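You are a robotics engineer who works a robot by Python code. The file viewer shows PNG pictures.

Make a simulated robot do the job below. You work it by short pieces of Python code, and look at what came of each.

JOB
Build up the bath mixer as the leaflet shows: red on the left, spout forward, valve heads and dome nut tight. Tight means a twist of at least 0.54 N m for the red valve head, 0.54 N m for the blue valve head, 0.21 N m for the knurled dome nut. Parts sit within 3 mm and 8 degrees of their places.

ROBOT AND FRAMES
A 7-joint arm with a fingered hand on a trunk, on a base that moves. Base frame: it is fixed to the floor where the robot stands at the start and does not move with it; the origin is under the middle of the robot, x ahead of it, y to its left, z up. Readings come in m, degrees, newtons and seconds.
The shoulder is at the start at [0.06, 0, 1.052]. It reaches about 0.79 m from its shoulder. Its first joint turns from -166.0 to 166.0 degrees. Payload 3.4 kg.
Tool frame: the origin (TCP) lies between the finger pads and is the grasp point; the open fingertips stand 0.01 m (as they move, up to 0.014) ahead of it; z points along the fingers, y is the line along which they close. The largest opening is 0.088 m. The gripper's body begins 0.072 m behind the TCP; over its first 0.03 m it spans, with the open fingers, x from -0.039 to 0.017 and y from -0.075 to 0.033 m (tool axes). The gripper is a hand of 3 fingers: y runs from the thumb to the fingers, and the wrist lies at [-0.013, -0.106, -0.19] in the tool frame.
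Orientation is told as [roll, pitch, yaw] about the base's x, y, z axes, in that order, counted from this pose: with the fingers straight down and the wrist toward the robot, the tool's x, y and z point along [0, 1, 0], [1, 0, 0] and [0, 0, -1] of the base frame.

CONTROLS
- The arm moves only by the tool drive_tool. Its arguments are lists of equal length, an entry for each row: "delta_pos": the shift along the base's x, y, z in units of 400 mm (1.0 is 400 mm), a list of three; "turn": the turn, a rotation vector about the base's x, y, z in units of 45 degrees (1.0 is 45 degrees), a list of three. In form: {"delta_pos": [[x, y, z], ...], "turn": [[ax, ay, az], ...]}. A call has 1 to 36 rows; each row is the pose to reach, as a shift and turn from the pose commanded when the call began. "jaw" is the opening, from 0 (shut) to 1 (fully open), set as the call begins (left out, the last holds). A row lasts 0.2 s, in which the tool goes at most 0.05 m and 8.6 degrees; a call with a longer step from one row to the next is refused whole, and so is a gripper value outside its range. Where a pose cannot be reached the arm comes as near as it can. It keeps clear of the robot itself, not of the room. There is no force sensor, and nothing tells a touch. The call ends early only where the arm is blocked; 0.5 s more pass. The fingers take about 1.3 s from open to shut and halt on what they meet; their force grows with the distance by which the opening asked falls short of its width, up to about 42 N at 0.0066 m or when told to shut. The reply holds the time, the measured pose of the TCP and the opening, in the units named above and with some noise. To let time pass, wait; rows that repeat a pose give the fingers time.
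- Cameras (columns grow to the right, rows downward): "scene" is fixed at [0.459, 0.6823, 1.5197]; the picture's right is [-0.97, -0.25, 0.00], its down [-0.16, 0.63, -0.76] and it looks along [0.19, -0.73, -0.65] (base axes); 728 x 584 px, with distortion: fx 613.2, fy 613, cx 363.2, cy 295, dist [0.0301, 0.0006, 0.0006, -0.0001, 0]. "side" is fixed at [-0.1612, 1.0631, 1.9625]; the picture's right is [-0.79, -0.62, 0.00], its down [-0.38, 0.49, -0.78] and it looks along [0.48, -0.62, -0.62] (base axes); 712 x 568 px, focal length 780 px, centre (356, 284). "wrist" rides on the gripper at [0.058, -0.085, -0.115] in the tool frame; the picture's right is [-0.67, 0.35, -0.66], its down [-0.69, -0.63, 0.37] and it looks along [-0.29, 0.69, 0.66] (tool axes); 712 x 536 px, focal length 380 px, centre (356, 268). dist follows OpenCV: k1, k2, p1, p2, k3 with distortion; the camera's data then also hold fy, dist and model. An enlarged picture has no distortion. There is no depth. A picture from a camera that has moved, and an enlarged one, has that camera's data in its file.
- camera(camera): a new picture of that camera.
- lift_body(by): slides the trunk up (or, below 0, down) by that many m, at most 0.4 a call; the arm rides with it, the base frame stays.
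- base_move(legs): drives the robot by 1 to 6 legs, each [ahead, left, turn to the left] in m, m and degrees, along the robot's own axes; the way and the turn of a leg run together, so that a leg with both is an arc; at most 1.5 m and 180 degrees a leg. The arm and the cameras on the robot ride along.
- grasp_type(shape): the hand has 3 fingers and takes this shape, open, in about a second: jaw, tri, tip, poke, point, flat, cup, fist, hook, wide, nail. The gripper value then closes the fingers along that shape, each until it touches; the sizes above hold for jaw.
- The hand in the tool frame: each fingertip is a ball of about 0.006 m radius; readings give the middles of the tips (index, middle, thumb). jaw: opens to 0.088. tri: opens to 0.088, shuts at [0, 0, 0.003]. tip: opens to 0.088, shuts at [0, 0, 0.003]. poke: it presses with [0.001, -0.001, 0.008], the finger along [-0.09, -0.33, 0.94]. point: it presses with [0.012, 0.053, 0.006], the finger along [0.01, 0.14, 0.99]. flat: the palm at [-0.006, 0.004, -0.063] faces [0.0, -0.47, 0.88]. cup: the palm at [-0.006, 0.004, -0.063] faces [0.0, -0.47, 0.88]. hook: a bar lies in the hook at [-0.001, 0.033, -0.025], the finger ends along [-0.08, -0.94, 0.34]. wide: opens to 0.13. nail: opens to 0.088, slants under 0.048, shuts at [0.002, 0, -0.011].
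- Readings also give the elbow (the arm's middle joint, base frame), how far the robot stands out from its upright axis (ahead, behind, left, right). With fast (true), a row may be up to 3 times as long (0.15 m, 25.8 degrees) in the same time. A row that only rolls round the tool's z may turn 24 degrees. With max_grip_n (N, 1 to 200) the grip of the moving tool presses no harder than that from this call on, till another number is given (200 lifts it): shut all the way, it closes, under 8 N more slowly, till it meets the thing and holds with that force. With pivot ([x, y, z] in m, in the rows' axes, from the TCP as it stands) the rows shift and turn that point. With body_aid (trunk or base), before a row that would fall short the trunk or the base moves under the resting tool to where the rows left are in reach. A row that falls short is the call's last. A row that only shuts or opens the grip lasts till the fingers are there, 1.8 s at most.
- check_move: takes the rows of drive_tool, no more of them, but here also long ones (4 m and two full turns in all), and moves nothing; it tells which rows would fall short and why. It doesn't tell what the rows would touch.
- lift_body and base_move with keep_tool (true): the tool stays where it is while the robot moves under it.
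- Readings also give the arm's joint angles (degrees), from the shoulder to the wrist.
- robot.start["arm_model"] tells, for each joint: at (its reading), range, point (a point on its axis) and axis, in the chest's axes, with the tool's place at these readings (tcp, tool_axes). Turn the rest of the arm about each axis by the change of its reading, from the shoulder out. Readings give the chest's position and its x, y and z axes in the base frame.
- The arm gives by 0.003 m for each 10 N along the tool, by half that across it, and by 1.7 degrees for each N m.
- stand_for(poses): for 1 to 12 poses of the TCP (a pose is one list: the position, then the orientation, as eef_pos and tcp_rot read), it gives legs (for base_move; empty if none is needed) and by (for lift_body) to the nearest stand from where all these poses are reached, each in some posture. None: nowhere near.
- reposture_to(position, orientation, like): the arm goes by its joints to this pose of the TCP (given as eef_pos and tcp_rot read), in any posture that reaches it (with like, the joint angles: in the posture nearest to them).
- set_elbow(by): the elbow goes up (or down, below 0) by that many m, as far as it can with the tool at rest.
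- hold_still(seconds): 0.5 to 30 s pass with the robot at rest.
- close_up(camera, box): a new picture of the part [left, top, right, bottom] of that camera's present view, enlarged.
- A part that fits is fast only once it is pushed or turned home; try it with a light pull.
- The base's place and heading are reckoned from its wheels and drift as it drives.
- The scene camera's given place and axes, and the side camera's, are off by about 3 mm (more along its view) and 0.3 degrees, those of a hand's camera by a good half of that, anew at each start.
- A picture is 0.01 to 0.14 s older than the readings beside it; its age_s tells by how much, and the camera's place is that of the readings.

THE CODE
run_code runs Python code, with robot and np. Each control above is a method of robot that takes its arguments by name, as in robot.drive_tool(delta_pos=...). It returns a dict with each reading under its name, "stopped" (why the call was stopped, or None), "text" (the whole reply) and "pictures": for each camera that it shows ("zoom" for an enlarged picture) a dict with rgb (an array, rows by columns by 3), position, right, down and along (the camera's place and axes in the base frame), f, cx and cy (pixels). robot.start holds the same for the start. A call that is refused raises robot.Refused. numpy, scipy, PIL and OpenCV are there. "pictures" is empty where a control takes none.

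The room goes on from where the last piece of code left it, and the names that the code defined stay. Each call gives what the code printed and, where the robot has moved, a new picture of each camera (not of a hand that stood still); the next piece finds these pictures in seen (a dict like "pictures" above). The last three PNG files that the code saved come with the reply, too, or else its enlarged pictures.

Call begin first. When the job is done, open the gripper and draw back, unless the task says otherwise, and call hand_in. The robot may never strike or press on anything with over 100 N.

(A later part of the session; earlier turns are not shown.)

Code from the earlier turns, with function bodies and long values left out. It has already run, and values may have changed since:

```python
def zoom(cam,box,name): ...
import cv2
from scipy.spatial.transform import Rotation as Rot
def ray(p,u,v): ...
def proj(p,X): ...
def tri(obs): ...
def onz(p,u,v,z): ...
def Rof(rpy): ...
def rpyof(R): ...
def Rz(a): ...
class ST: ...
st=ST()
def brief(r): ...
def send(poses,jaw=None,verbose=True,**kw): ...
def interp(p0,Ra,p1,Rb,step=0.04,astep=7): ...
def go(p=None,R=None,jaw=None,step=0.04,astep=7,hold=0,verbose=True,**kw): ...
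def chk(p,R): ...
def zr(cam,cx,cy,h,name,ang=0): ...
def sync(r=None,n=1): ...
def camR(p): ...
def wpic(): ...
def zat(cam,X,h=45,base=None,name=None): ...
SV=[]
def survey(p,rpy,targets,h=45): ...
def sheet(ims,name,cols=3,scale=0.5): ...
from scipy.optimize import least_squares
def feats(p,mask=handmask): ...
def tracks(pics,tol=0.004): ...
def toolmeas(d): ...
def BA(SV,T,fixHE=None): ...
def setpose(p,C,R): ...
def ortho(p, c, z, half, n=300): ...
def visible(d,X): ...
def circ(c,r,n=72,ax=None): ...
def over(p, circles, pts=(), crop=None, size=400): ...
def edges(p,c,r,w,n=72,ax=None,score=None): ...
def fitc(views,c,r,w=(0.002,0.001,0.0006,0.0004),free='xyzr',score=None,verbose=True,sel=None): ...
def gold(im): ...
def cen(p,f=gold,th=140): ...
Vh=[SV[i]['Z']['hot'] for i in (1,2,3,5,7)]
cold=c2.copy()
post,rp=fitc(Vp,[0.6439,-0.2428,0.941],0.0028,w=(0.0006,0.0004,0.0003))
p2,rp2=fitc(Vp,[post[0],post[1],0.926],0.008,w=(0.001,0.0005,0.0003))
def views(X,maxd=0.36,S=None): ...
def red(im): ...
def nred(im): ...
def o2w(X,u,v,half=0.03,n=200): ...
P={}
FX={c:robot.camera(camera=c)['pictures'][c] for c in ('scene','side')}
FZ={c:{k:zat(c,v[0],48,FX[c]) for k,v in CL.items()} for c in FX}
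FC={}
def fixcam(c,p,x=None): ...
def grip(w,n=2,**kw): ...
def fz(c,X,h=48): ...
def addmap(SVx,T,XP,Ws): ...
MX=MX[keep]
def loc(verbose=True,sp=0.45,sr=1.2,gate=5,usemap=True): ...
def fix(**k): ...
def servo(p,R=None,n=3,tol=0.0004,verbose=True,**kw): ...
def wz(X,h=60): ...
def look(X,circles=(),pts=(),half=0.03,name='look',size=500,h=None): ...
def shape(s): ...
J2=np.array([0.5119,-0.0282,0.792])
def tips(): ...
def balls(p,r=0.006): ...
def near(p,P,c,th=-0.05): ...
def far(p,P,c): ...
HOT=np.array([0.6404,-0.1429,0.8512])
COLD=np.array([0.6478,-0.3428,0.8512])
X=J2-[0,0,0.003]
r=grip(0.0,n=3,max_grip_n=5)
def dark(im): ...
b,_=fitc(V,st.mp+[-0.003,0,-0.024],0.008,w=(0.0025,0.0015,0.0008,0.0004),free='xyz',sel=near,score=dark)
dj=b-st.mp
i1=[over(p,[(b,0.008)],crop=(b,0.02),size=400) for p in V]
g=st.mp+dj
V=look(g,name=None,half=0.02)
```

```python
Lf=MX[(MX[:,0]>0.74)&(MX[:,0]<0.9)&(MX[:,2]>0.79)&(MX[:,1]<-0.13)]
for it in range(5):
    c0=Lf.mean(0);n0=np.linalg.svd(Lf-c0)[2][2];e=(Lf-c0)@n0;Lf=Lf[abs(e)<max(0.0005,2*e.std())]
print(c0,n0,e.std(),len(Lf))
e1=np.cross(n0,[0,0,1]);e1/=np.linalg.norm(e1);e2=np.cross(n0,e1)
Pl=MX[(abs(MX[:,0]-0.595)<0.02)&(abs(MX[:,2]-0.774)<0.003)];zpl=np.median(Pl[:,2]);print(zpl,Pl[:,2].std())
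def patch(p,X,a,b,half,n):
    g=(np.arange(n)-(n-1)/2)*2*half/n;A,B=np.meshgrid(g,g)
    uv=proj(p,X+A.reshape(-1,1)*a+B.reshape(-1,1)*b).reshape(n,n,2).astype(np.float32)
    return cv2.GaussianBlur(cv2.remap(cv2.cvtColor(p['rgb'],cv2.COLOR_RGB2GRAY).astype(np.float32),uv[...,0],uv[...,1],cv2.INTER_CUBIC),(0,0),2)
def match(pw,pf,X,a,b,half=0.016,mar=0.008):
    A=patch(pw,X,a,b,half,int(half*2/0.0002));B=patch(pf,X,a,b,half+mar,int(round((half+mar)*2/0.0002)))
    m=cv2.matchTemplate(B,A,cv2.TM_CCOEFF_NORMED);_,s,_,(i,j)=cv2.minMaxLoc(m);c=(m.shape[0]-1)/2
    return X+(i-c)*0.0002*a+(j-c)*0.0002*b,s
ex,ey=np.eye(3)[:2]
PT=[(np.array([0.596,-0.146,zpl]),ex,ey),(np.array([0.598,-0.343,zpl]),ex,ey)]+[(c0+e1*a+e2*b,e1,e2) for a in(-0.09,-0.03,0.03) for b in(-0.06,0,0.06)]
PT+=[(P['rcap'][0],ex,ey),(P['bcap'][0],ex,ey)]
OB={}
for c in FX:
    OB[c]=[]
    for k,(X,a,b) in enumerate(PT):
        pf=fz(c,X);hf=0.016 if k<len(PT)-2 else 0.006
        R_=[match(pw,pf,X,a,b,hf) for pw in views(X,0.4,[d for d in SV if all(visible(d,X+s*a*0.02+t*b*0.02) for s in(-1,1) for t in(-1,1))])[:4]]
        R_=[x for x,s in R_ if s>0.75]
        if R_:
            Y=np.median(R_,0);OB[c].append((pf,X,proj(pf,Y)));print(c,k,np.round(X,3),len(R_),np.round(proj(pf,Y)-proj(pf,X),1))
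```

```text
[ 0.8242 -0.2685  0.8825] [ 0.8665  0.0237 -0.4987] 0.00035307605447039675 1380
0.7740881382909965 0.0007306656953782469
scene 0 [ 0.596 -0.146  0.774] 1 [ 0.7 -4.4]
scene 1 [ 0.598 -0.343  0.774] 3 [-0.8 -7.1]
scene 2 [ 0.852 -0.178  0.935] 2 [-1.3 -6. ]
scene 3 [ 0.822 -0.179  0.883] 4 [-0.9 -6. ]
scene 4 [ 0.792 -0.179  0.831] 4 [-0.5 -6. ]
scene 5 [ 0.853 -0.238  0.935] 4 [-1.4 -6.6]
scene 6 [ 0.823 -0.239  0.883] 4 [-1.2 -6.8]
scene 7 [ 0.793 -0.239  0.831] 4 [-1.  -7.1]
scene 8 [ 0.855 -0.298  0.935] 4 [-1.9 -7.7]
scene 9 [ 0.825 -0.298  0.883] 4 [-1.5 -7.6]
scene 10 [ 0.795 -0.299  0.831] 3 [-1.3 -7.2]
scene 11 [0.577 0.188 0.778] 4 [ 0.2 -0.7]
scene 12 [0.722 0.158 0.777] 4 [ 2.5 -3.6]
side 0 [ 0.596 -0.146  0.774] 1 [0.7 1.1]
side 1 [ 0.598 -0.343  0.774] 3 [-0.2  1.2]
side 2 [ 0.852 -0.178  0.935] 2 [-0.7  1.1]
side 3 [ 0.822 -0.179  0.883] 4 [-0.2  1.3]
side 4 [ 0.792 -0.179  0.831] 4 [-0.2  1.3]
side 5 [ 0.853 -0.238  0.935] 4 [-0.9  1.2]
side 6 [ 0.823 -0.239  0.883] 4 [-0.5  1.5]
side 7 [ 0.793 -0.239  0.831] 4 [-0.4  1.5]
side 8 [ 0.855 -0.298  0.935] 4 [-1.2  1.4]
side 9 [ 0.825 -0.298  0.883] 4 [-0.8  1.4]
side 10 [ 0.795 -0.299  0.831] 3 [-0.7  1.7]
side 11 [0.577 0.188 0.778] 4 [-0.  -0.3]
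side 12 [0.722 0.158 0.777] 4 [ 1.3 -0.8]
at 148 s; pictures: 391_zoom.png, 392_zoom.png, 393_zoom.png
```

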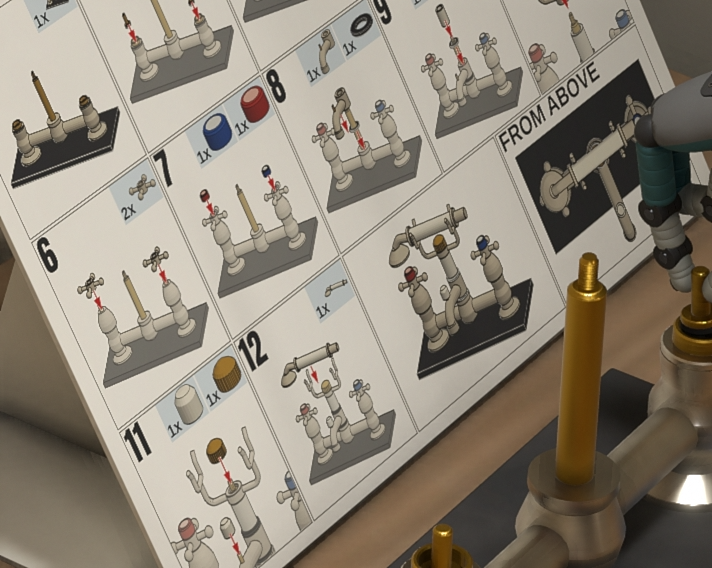

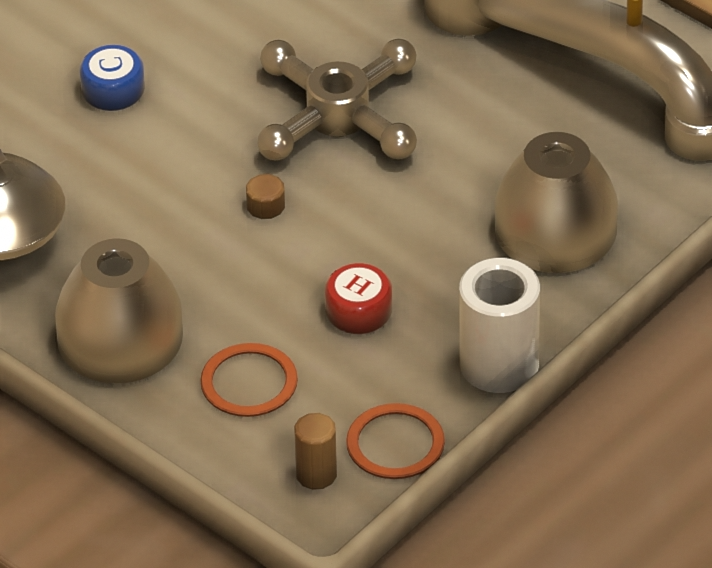

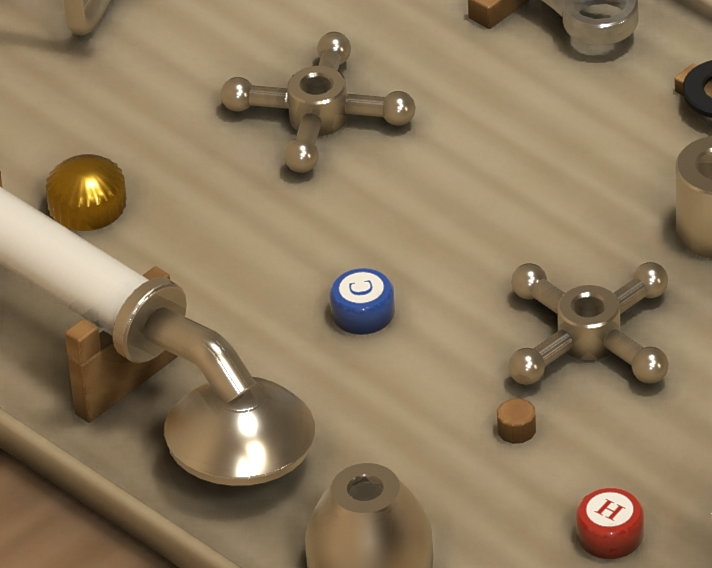

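```python
for c in FX:
    def cam_(pf,x): 
        q=dict(pf);q['position']=FX[c]['position']+x[:3]*1e-3;q['right'],q['down'],q['along']=(Rot.from_rotvec(x[3:]*1e-3).as_matrix()@camR(FX[c])).T;return q
    f=lambda x:np.r_[np.concatenate([(proj(cam_(pf,x),X)-o)/(0.5 if X[1]<0 else 1.2) for pf,X,o in OB[c]]),x/[4,4,4,6,6,6]]
    s=least_squares(f,np.zeros(6),loss='soft_l1');xx=s.x;print(c,xx,np.round(s.fun[:-6].reshape(-1,2),1).tolist())
    FC[c]=(FX[c]['position']+xx[:3]*1e-3,Rot.from_rotvec(xx[3:]*1e-3).as_matrix()@camR(FX[c]))
VV=Vh+[fixcam(c,FZ[c]['hot']) for c in FX]
ims=[]
for k,X in(('hot',HOT),('cold',COLD)):
    for c in FX: ims.append(over(fixcam(c,FZ[c][k]),[(X+[0,0,0.0008],0.0108),(X-[0,0,0.0082],0.017)],crop=(X,0.02),size=400))
for c in FX: ims.append(over(fixcam(c,FZ[c]['p2']),[(post,0.003),(p2,0.008)],crop=(post-[0,0,0.008],0.02),size=400))
V=look(g,name=None,half=0.02)
ims+=[over(p,[(g,0.008),(COLD+[0,0,0.0008],0.0108)],crop=(g,0.02),size=400) for p in V]
sheet(ims,'look',3,1)
```

```text
scene [ 1.5597 -5.1153 -3.195   3.8443  1.231   2.1113] [[-1.3, -1.5], [0.3, -0.1], [0.3, -0.1], [-0.1, 0.1], [-0.6, 0.2], [0.1, -0.6], [0.0, 0.2], [-0.1, 0.8], [0.6, 0.0], [0.2, 0.3], [0.1, -0.2], [1.7, -0.3], [-0.9, 1.7]]
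side [ 0.4682 -1.813  -3.0105 -2.0978 -0.8514 -1.749 ] [[-0.6, -0.8], [-0.0, -0.2], [0.3, 0.1], [-0.5, -0.2], [-0.4, 0.1], [0.6, 0.1], [-0.3, -0.2], [-0.1, 0.0], [0.7, 0.2], [0.1, 0.3], [0.1, -0.0], [1.1, 0.3], [-0.7, 1.2]]
at 148 s; pictures: look.png
```

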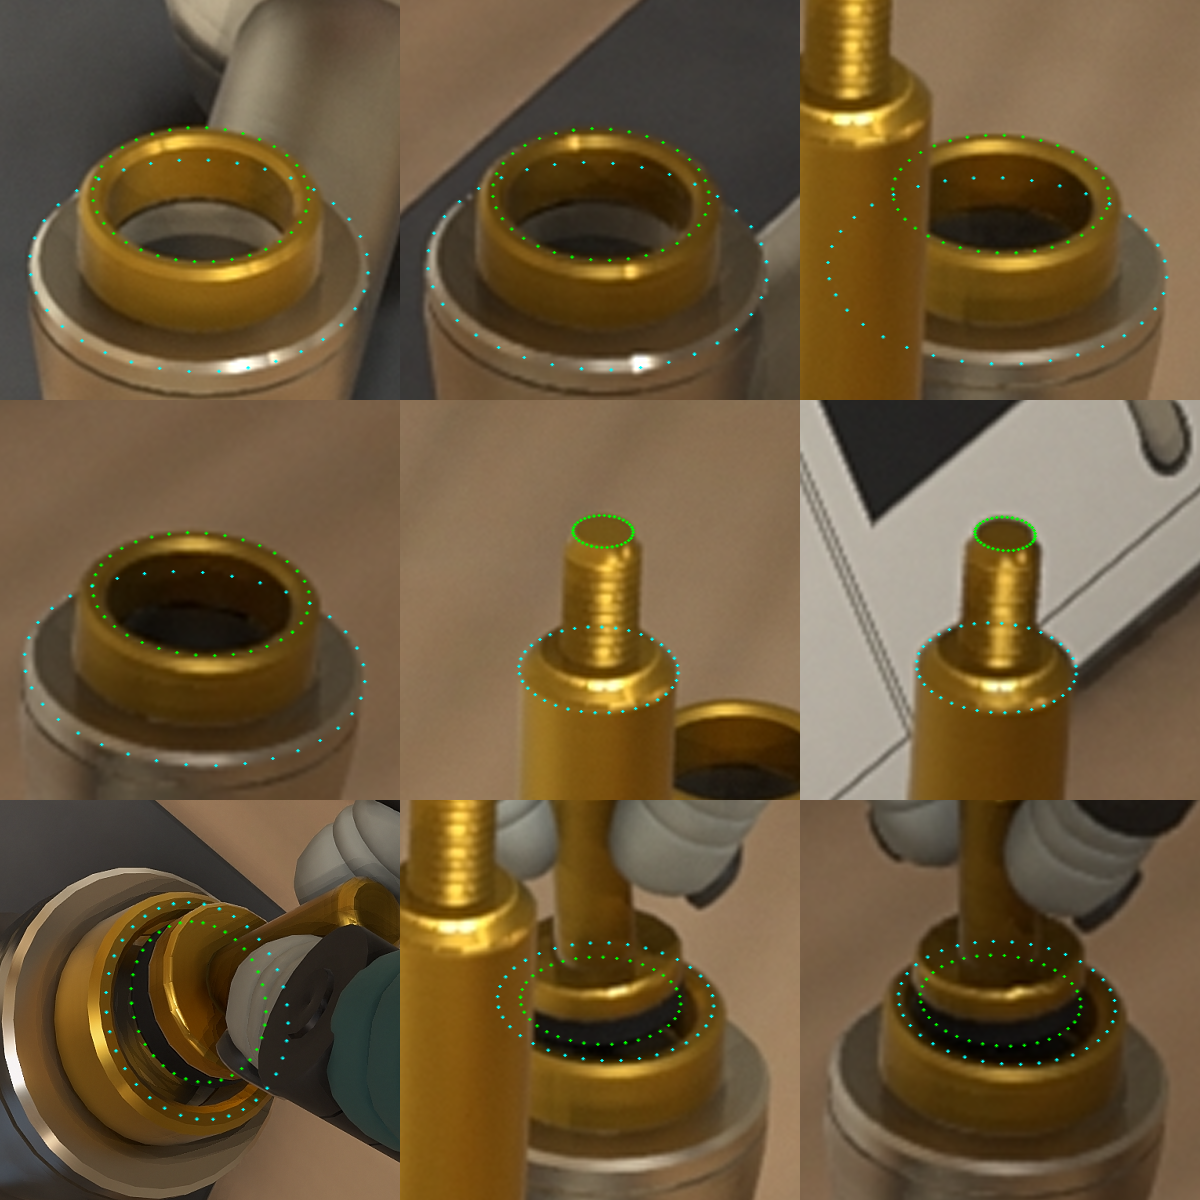

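```python
HOT[2]=COLD[2]=0.852
go(st.p+[-0.0004,-0.0005,-0.0105],step=0.002,hold=1);loc()
V1=look(COLD+[0,0,0.005],name=None,half=0.024)
i1=[over(p,[],crop=(COLD+[0,0,0.005],0.024),size=400) for p in V1]
grip(0.024,n=3);go(st.p+[0,0,0.05],step=0.01,hold=1,verbose=False);fix()
g=np.array([COLD[0],COLD[1],0.869]);V=look(g,name=None)
t,_=fitc(V,g,0.0028,w=(0.0015,0.0008,0.0004),free='xyz')
sheet(i1+[over(p,[(t,0.0028),(COLD,0.0108)],crop=(COLD+[0,0,0.008],0.024),size=400) for p in V],'look',3,1)
```

```text
t=149.1 pos=[ 0.649  -0.3439  0.865 ] rot=[0.2 0.  0. ] open=0.0031 stop=None q=[74.2, 66.1, 55.3, 68.4, -32.5, 37.0, -32.8]
loc n 126 corr [ 0.4 -0.3  0.4] p [ 650.1 -344.6  865. ] rpy [0.27 0.04 0.07] err [-0.6 -0.7 -0.4]
loc n 152 corr [ 0.1  0.2 -0.5] p [ 649.9 -343.9  915.2] rpy [0.24 0.02 0.04] err [-0.8 -0.1 -0.1]
fit [ 648.04 -344.16  867.5     2.8 ] n 216 med 0.1
at 152 s; pictures: scene, wrist, side, look.png
```

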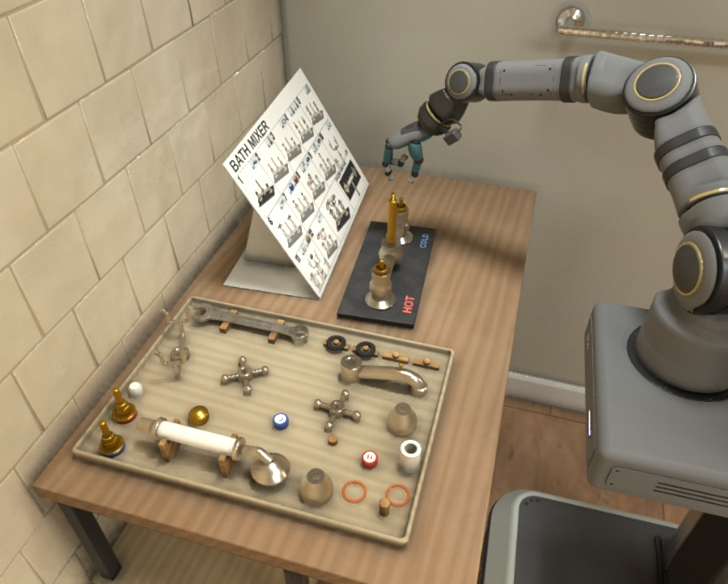

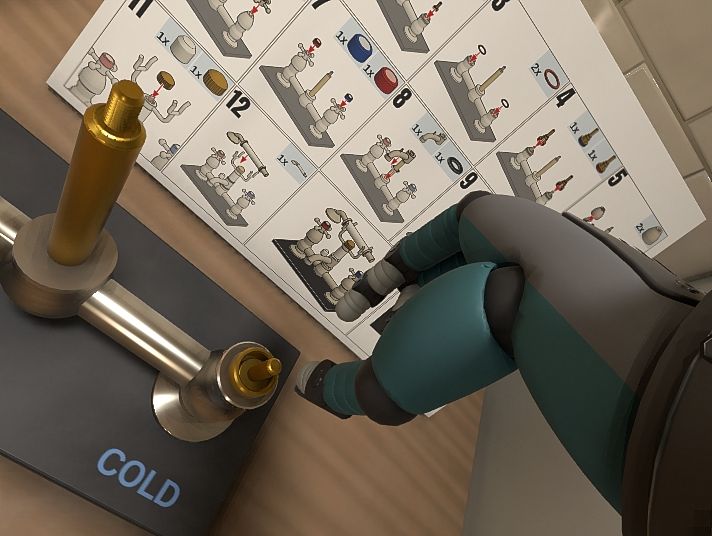

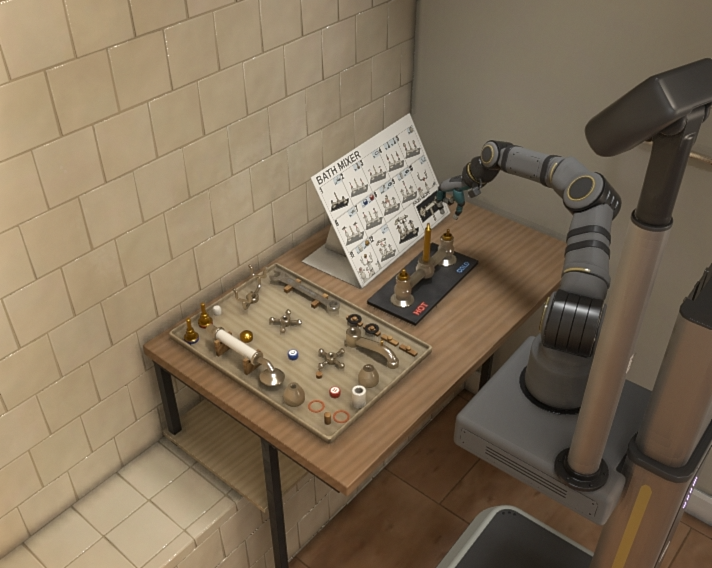

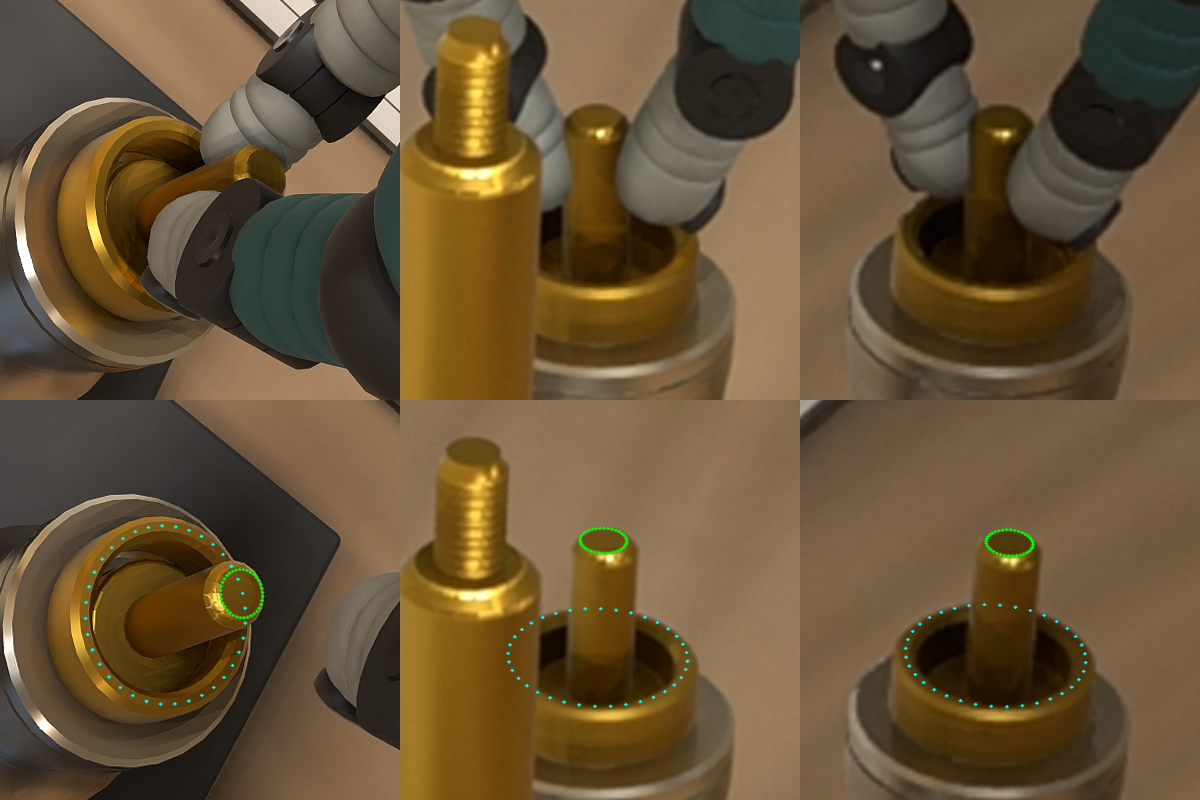

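```python
go([0.55,-0.33,0.95],verbose=False);go([0.54,-0.05,0.95],verbose=False);go([0.585,0.238,0.88],[0,0,-45]);print(st.last['elbow'])
shape('nail');r=grip(0.044,n=3);print(r['opening'],r['fingertips'])
r=robot.set_elbow(by=0.1);st.last=r;print(r['elbow'],r['joint angles']);fix()
R1=np.array([0.58546,0.23834,0.7665])
servo([R1[0],R1[1],0.785],[0,0,-45],step=0.02,n=2);print(st.last['fingertips'])
X=R1+[0,0,0.012];V=look(X,name=None,half=0.055)
sheet([over(p,balls(p)+[(R1,0.017)],crop=(X,0.055),size=600) for p in V],'look',3,1)
a,_=fitc(V,R1,0.017,score=red,w=(0.002,0.001,0.0005),free='xyzr')
```

```text
t=157.7 pos=[0.5865 0.2407 0.8811] rot=[ -0.3  -0.1 -45.1] open=0.0223 stop=None q=[104.6, -45.5, 136.8, 92.2, -10.0, 50.1, 93.7]
[0.2546, 0.1888, 1.2145]
0.0439 [[-0.0004, 0.0279, -0.0104], [-0.0069, -0.003, -0.0394], [-0.0003, -0.028, -0.0119]]
[0.2592, 0.1778, 1.225] [108.4, -43.0, 142.6, 92.4, -16.5, 50.7, 98.0]
loc n 4 corr [0. 0. 0.] p [586.8 240.4 881.3] rpy [ -0.22  -0.19 -44.97] err [1.8 2.4 1.3]
servo 1 [585.7 238.8 784.9] [ -0.02   0.21 -44.98] open 0.0442 q [102.5, -62.3, 133.7, 91.1, 5.0, 40.1, 91.1]
[[-0.0004, 0.0279, -0.0104], [-0.0069, -0.003, -0.0394], [-0.0003, -0.028, -0.0119]]
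fit [585.98 239.22 766.17  17.2 ] n 159 med 0.074
at 163 s; pictures: scene, wrist, side, look.png
```

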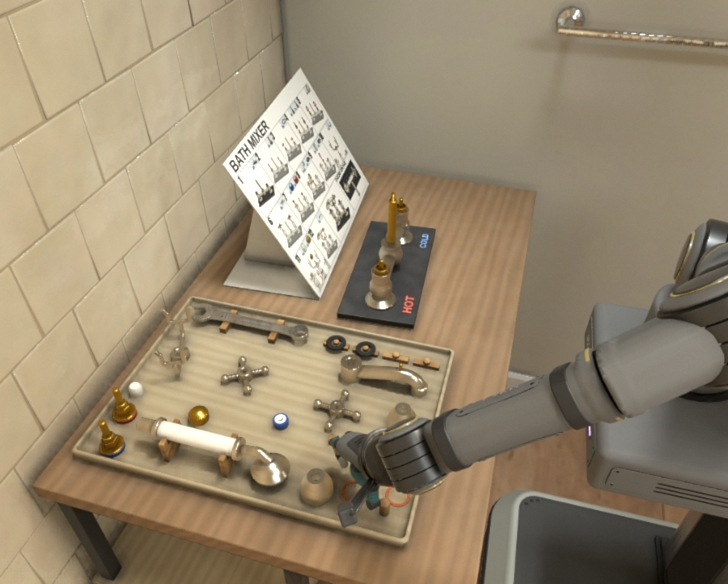

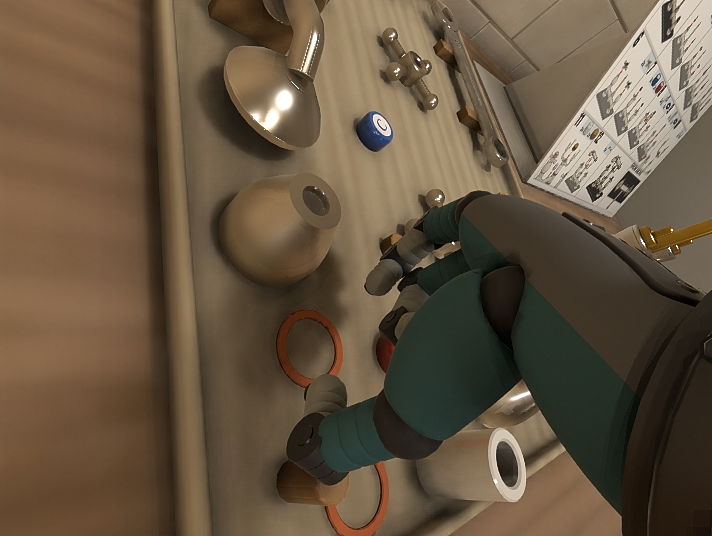

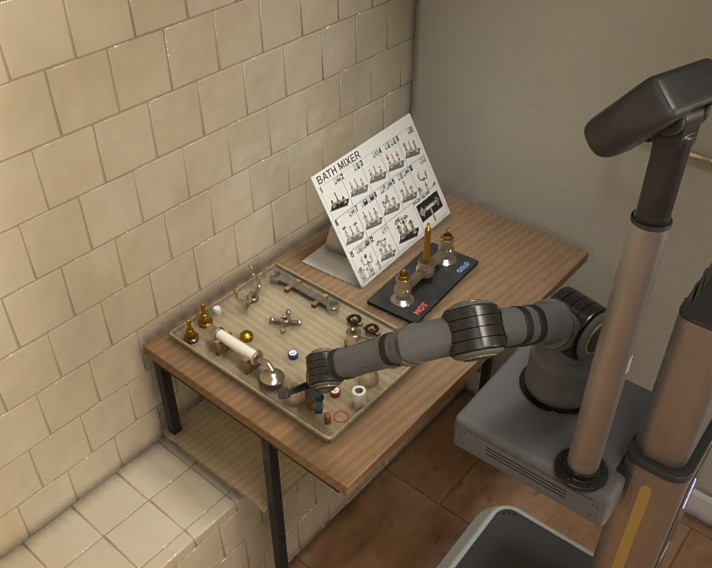

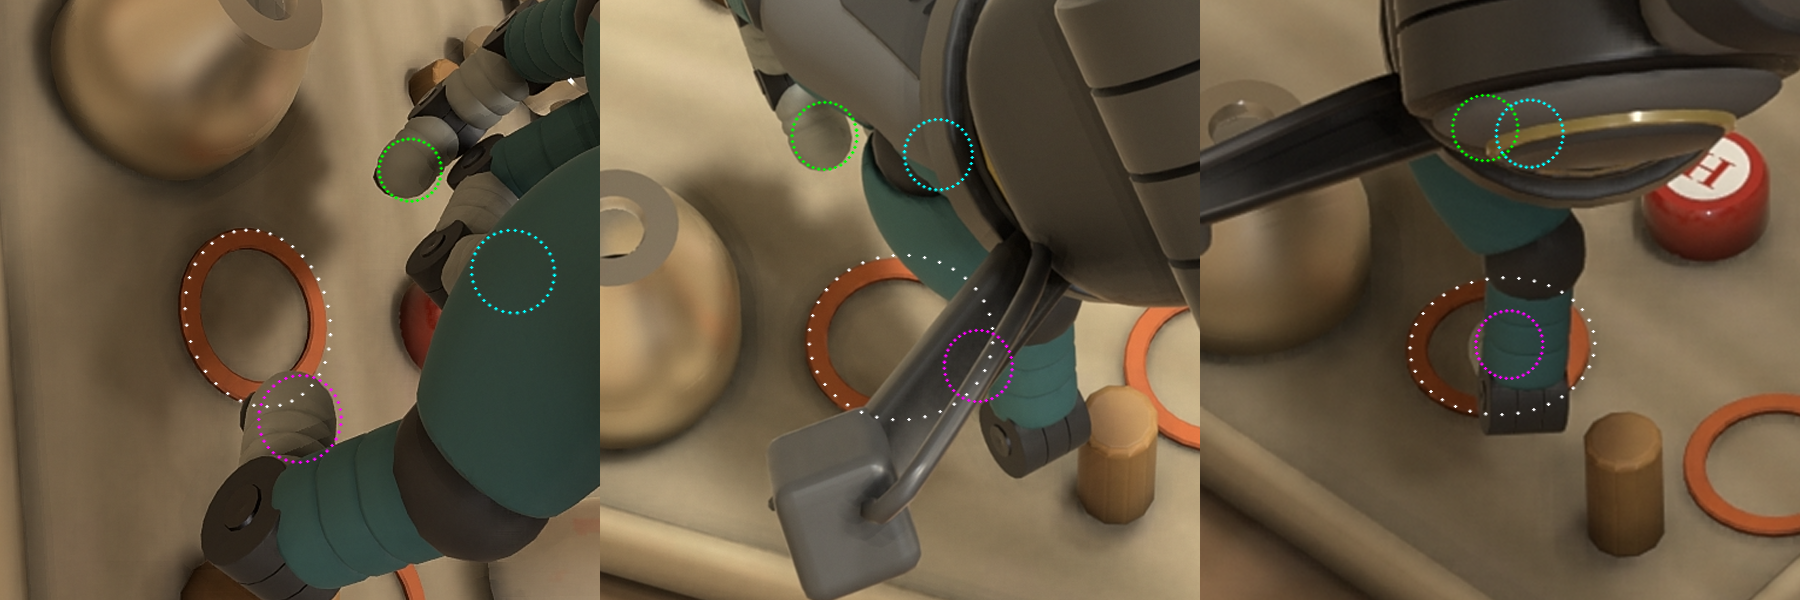

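```python
R1=np.array([0.5860,0.2392,0.7663])
servo([R1[0],R1[1],0.764],[0,0,-45],step=0.006,n=3,tol=0.0006);print(st.last['fingertips'])
a,_=fitc([wz(R1)],R1,0.0171,score=red,w=(0.002,0.001,0.0005),free='xy')
for dz in (0.002,0.002,0.002):
    r=go(st.p-[0,0,dz],hold=1,verbose=False);print(st.p,r['eef_pos'],r['fingertips'],r['opening'])
loc()
V=look(R1,name=None,half=0.04)
sheet([over(V[0],balls(V[0])+[(a,0.017)],crop=(R1,0.035),size=700),over(V[2],[(a,0.017)],crop=(R1,0.035),size=700)],'look',2,1)
```

```text
servo 2 [585.8 239.6 764. ] [  0.28  -0.12 -45.09] open 0.0442 q [102.8, -65.8, 134.3, 89.9, 6.3, 38.4, 92.4]
[[-0.0004, 0.0279, -0.0104], [-0.0069, -0.003, -0.0394], [-0.0003, -0.028, -0.0119]]
fit [585.32 239.58 766.3   17.1 ] n 68 med 0.072
[0.5858 0.2396 0.762 ] [0.5877, 0.2382, 0.7623] [[-0.0004, 0.0279, -0.0104], [-0.0069, -0.003, -0.0394], [-0.0003, -0.028, -0.0119]] 0.0442
[0.5858 0.2396 0.76  ] [0.5877, 0.2382, 0.7621] [[-0.0004, 0.0279, -0.0104], [-0.0069, -0.003, -0.0394], [-0.0003, -0.028, -0.0119]] 0.0442
[0.5858 0.2396 0.758 ] [0.5879, 0.2382, 0.7619] [[-0.0004, 0.0279, -0.0104], [-0.0069, -0.003, -0.0394], [-0.0003, -0.028, -0.0119]] 0.0442
loc n 2 corr [0. 0. 0.] p [588.1 238.6 761.2] rpy [  0.4   -0.09 -45.02] err [ 2.3 -1.   3.1]
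at 167 s; pictures: scene, wrist, side, look.png
```

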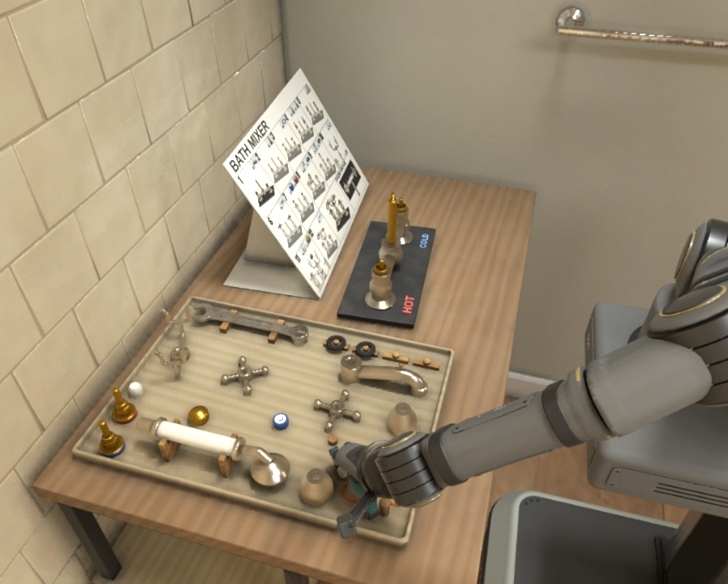

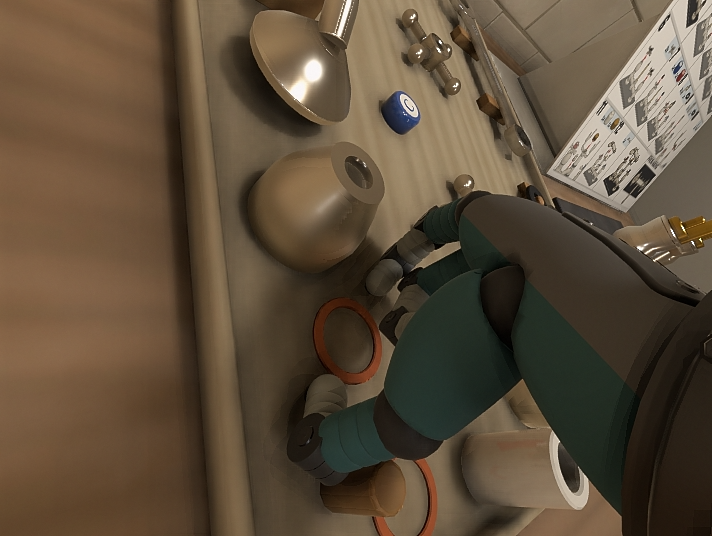

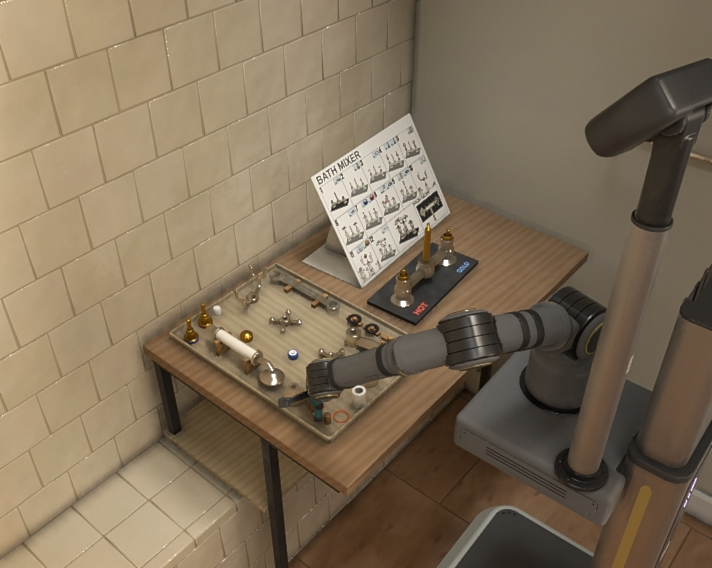

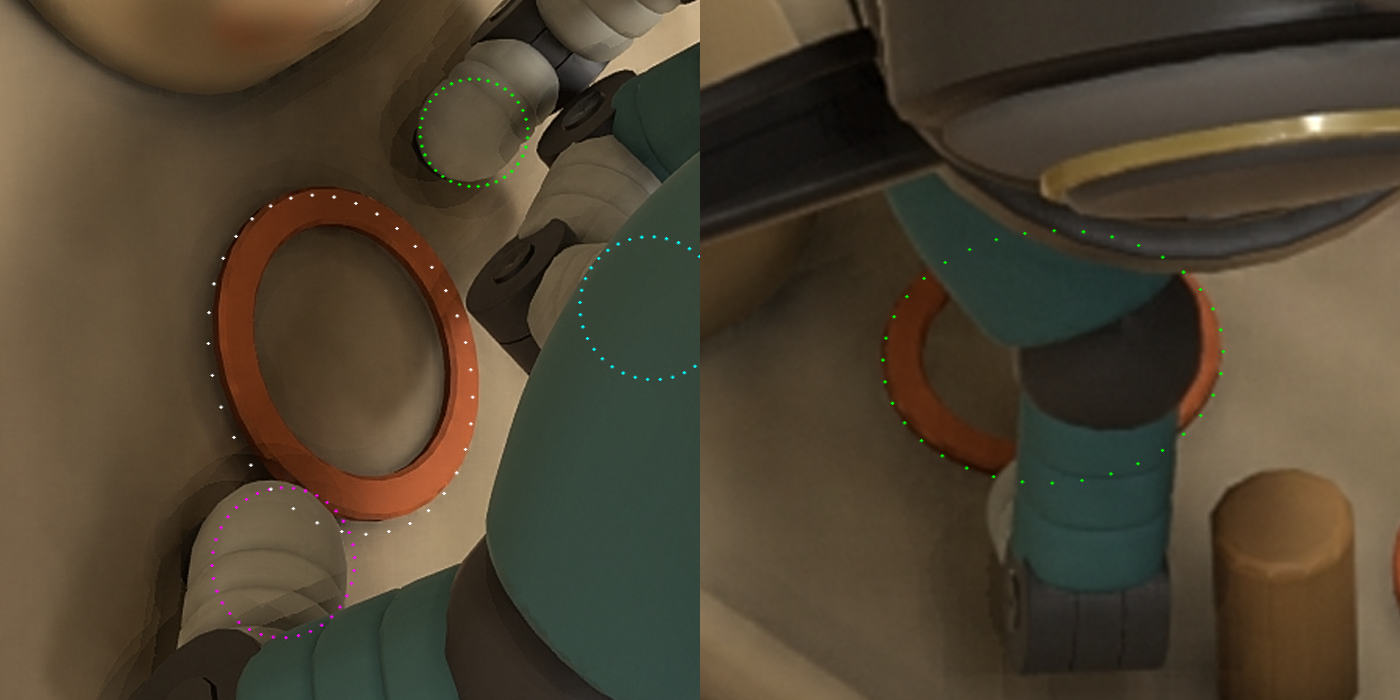

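```python
r=send([(st.p+[0,0,0.001],st.R)]*3,jaw=0,max_grip_n=5);print(r['fingertips']);loc()
V0=look(R1,name=None,half=0.04)
go(st.p+[0,0,0.024],step=0.008,hold=1);print(st.last['fingertips']);loc()
X=st.mp+[0,0,0.005];V=look(X,name=None,half=0.04)
sheet([over(V0[0],[],crop=(R1,0.035),size=500)]+[over(p,[],crop=(X,0.035),size=500) for p in V],'look',4,0.9)
```

```text
t=168.5 pos=[0.5858 0.2382 0.7613] rot=[  0.5  -0.4 -45.2] open=0.0289 stop=None q=[103.0, -66.4, 134.4, 89.6, 6.5, 38.1, 92.5]
[[0.0009, 0.0181, -0.0108], [-0.0069, -0.003, -0.0394], [0.001, -0.0225, -0.0105]]
loc n 0 corr [0. 0. 0.] p [586.2 238.9 761. ] rpy [  0.46  -0.3  -45.18] err [ 0.4 -0.7  2. ]
t=169.5 pos=[0.5857 0.2384 0.7829] rot=[  0.3  -0.2 -45. ] open=0.0273 stop=None q=[101.8, -63.1, 132.9, 91.5, 6.2, 39.3, 90.9]
[[0.0021, 0.0189, -0.0105], [-0.0064, -0.0034, -0.0475], [0.0014, -0.0225, -0.0109]]
loc n 1 corr [0. 0. 0.] p [585.7 238.6 782.7] rpy [  0.34  -0.18 -44.97] err [-0.1 -1.  -0.4]
at 170 s; pictures: scene, wrist, side, look.png
```

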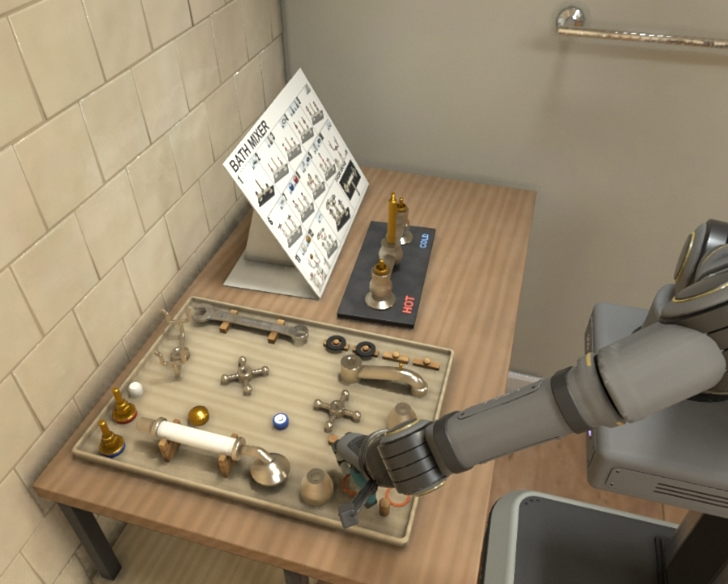

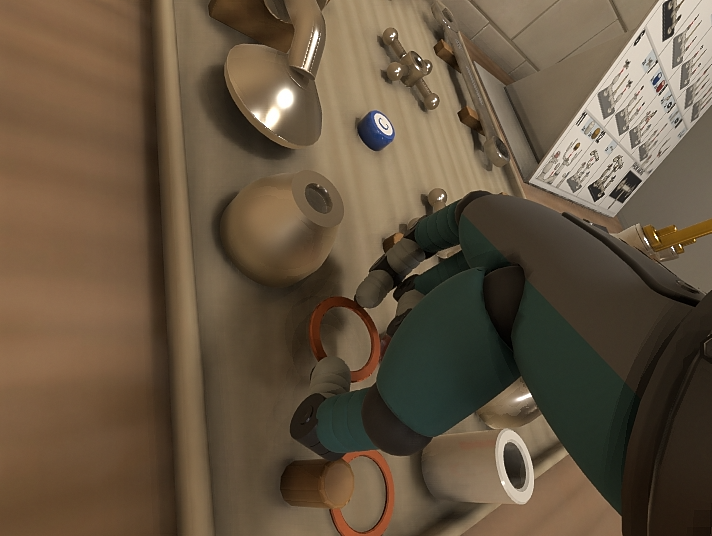

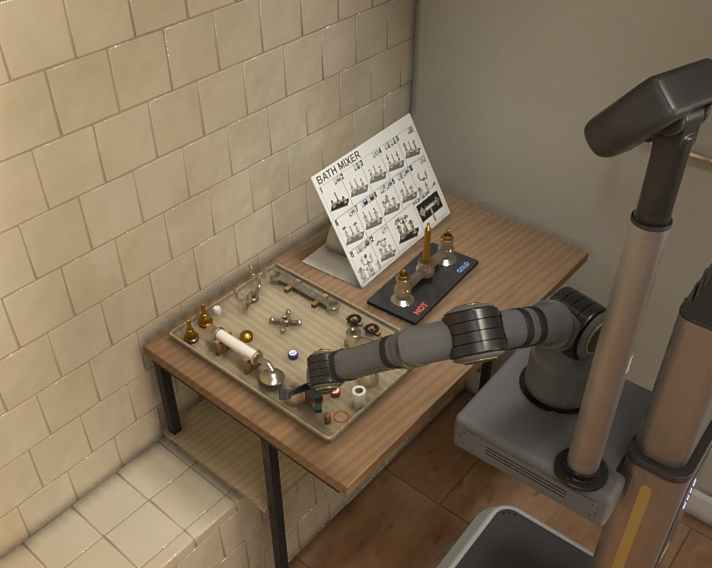

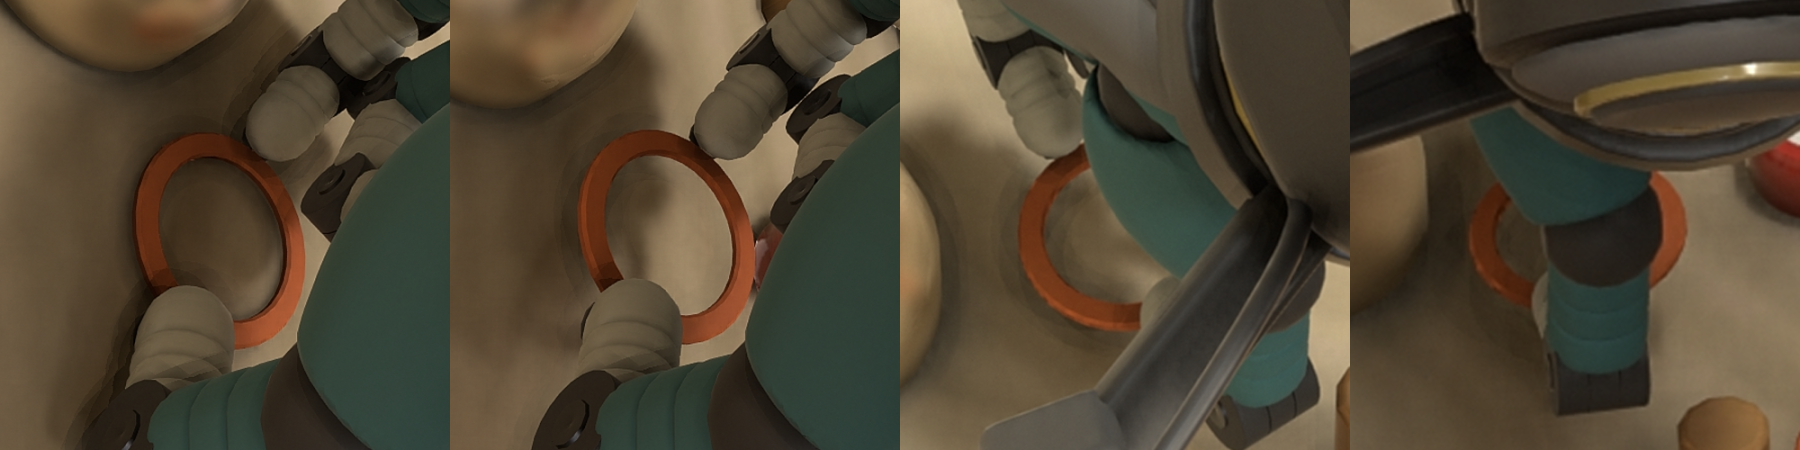

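```python
def fitt(views,c,specs,ax=(0,0),w=(0.002,0.001,0.0006,0.0004),verbose=True,tp=0.05):
    # specs: list of (dz,r,score,sel); fits centre and tilt of a body of revolution
    x=np.r_[np.array(c)*1e3,ax]
    A=lambda x:np.array([np.tan(np.radians(x[3])),np.tan(np.radians(x[4])),1])/np.linalg.norm([np.tan(np.radians(x[3])),np.tan(np.radians(x[4])),1])
    for ww in w:
        E=[]
        for p in views:
            for dz,r,sc_,sel in specs:
                cc=x[:3]/1e3+dz*A(x);e=edges(p,cc,r,ww,ax=A(x),score=sc_);ok=e[2]&(e[4]>0.3*np.median(e[4]))
                if sel is not None: ok&=sel(p,circ(cc,r),cc)
                E.append((p,dz,r,e,ok))
        def f(x): return np.r_[np.concatenate([(np.sum((proj(p,circ(x[:3]/1e3+dz*A(x),r,ax=A(x)))-e[0])*e[1],1)/e[3]*1e3)[ok] for p,dz,r,e,ok in E]),(x[3:]-ax)*tp]
        s=least_squares(f,x,loss='cauchy',f_scale=max(0.08,ww*150));x=s.x
    if verbose: print('fitt',np.round(x,2),'n',len(s.fun),'med',round(np.median(abs(s.fun)),3))
    return x[:3]/1e3,A(x)
go(st.p+[0,0,0.11],step=0.02,verbose=False);go([0.58,0.0,0.92],[0,0,-10],step=0.025,astep=4);go([HOT[0],HOT[1],0.91],[0,0,0],step=0.025,astep=4);print(st.last['elbow'])
servo([HOT[0]+0.002,HOT[1]-0.001,0.875],[0,0,0],step=0.01,n=2)
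g=st.mp+[-0.002,0.001,0.005];V=look(g,name=None,half=0.035)
RS=[(0,0.0171,red,None),(0,0.01255,nred,None)]
b,ax=fitt(V,g,RS)
look(g-[0,0,0.01],[(b,0.0171,ax),(b,0.01255,ax),(HOT,0.0108)],half=0.035,size=600);print(b-st.mp,st.last['fingertips'])
```

```text
t=173.9 pos=[ 0.5792 -0.0024  0.9209] rot=[ 0.   0.  -9.8] open=0.0273 stop=None q=[130.2, -7.0, 129.8, 131.3, -10.4, 7.9, 21.2]
t=175.9 pos=[ 0.6414 -0.1431  0.9108] rot=[-0.1  0.   0. ] open=0.0275 stop=None q=[165.0, -30.2, 134.7, 108.2, 74.7, 33.4, -79.7]
[0.3293, 0.0178, 1.2633]
servo 1 [ 642.7 -143.7  874.5] [0.24 0.26 0.3 ] open 0.0274 q [162.6, -39.0, 130.7, 108.3, 88.8, 37.4, -89.2]
fitt [ 641.78 -144.93  878.55    0.      0.  ] n 269 med 0.151
[-0.0009 -0.0013  0.0041] [[0.0013, 0.0192, -0.0109], [-0.0064, -0.0034, -0.0475], [0.001, -0.0225, -0.0116]]
at 178 s; pictures: scene, wrist, side, look.png
```

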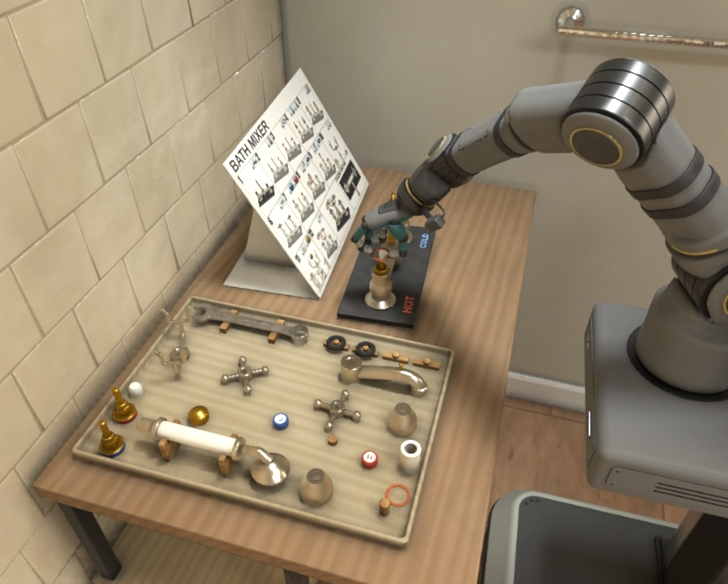

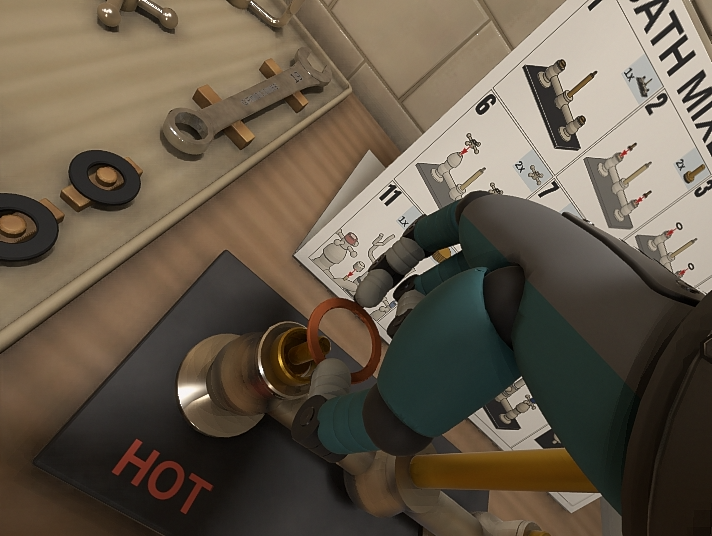

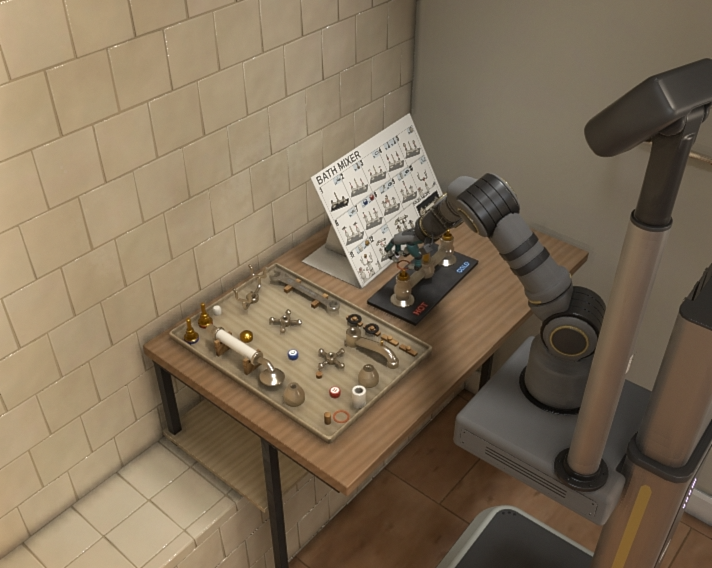

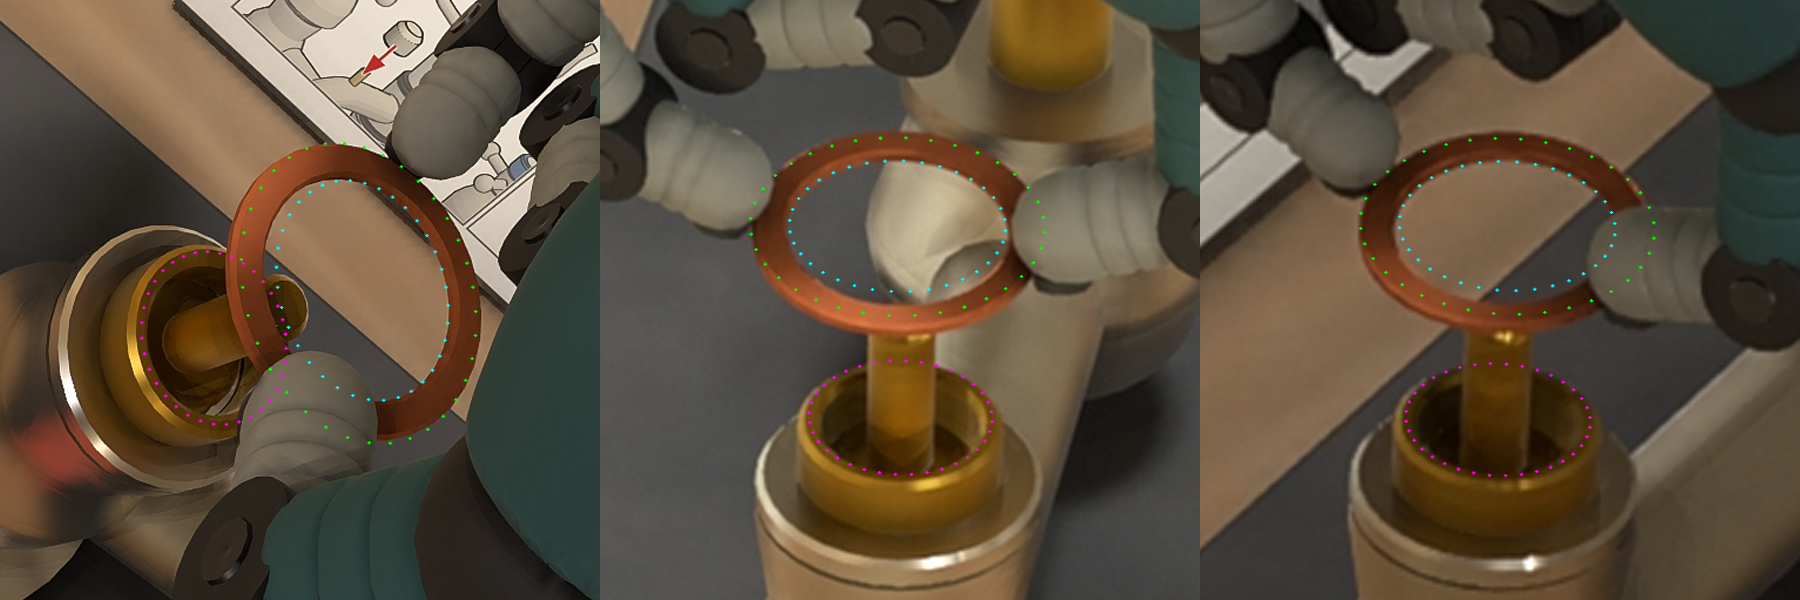

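```python
def circ(c,r,n=72,ax=None):
    a=np.arange(n)*2*np.pi/n
    P=np.stack([r*np.cos(a),r*np.sin(a),0*a],1)
    if ax is not None:
        ax=np.array(ax)/np.linalg.norm(ax);v=np.cross([0,0,1],ax);K=np.array([[0,-v[2],v[1]],[v[2],0,-v[0]],[-v[1],v[0],0]])
        P=P@(np.eye(3)+K+K@K/(1+ax[2]+1e-12)).T
    return np.array(c)+P
_ls=least_squares
def least_squares(f,x0,**k):
    def J(x):
        r=f(x);return np.stack([(f(x+np.eye(len(x))[i]*1e-4)-r)/1e-4 for i in range(len(x))],1)
    return _ls(f,x0,jac=J,**k)
V=st.V
b,ax=fitt(V,b,RS,w=(0.002,0.0015,0.001,0.0006,0.0004),tp=0.02)
sheet([over(p,[(b,0.0171,ax),(b,0.01255,ax)],crop=(b,0.024),size=450) for p in V],'look',3,1);print(b-st.mp,ax)
```

```text
fitt [ 641.64 -144.4   877.93   -2.05    6.09] n 374 med 0.111
[-0.0011 -0.0007  0.0035] [-0.0355  0.1061  0.9937]
at 178 s; pictures: look.png
```

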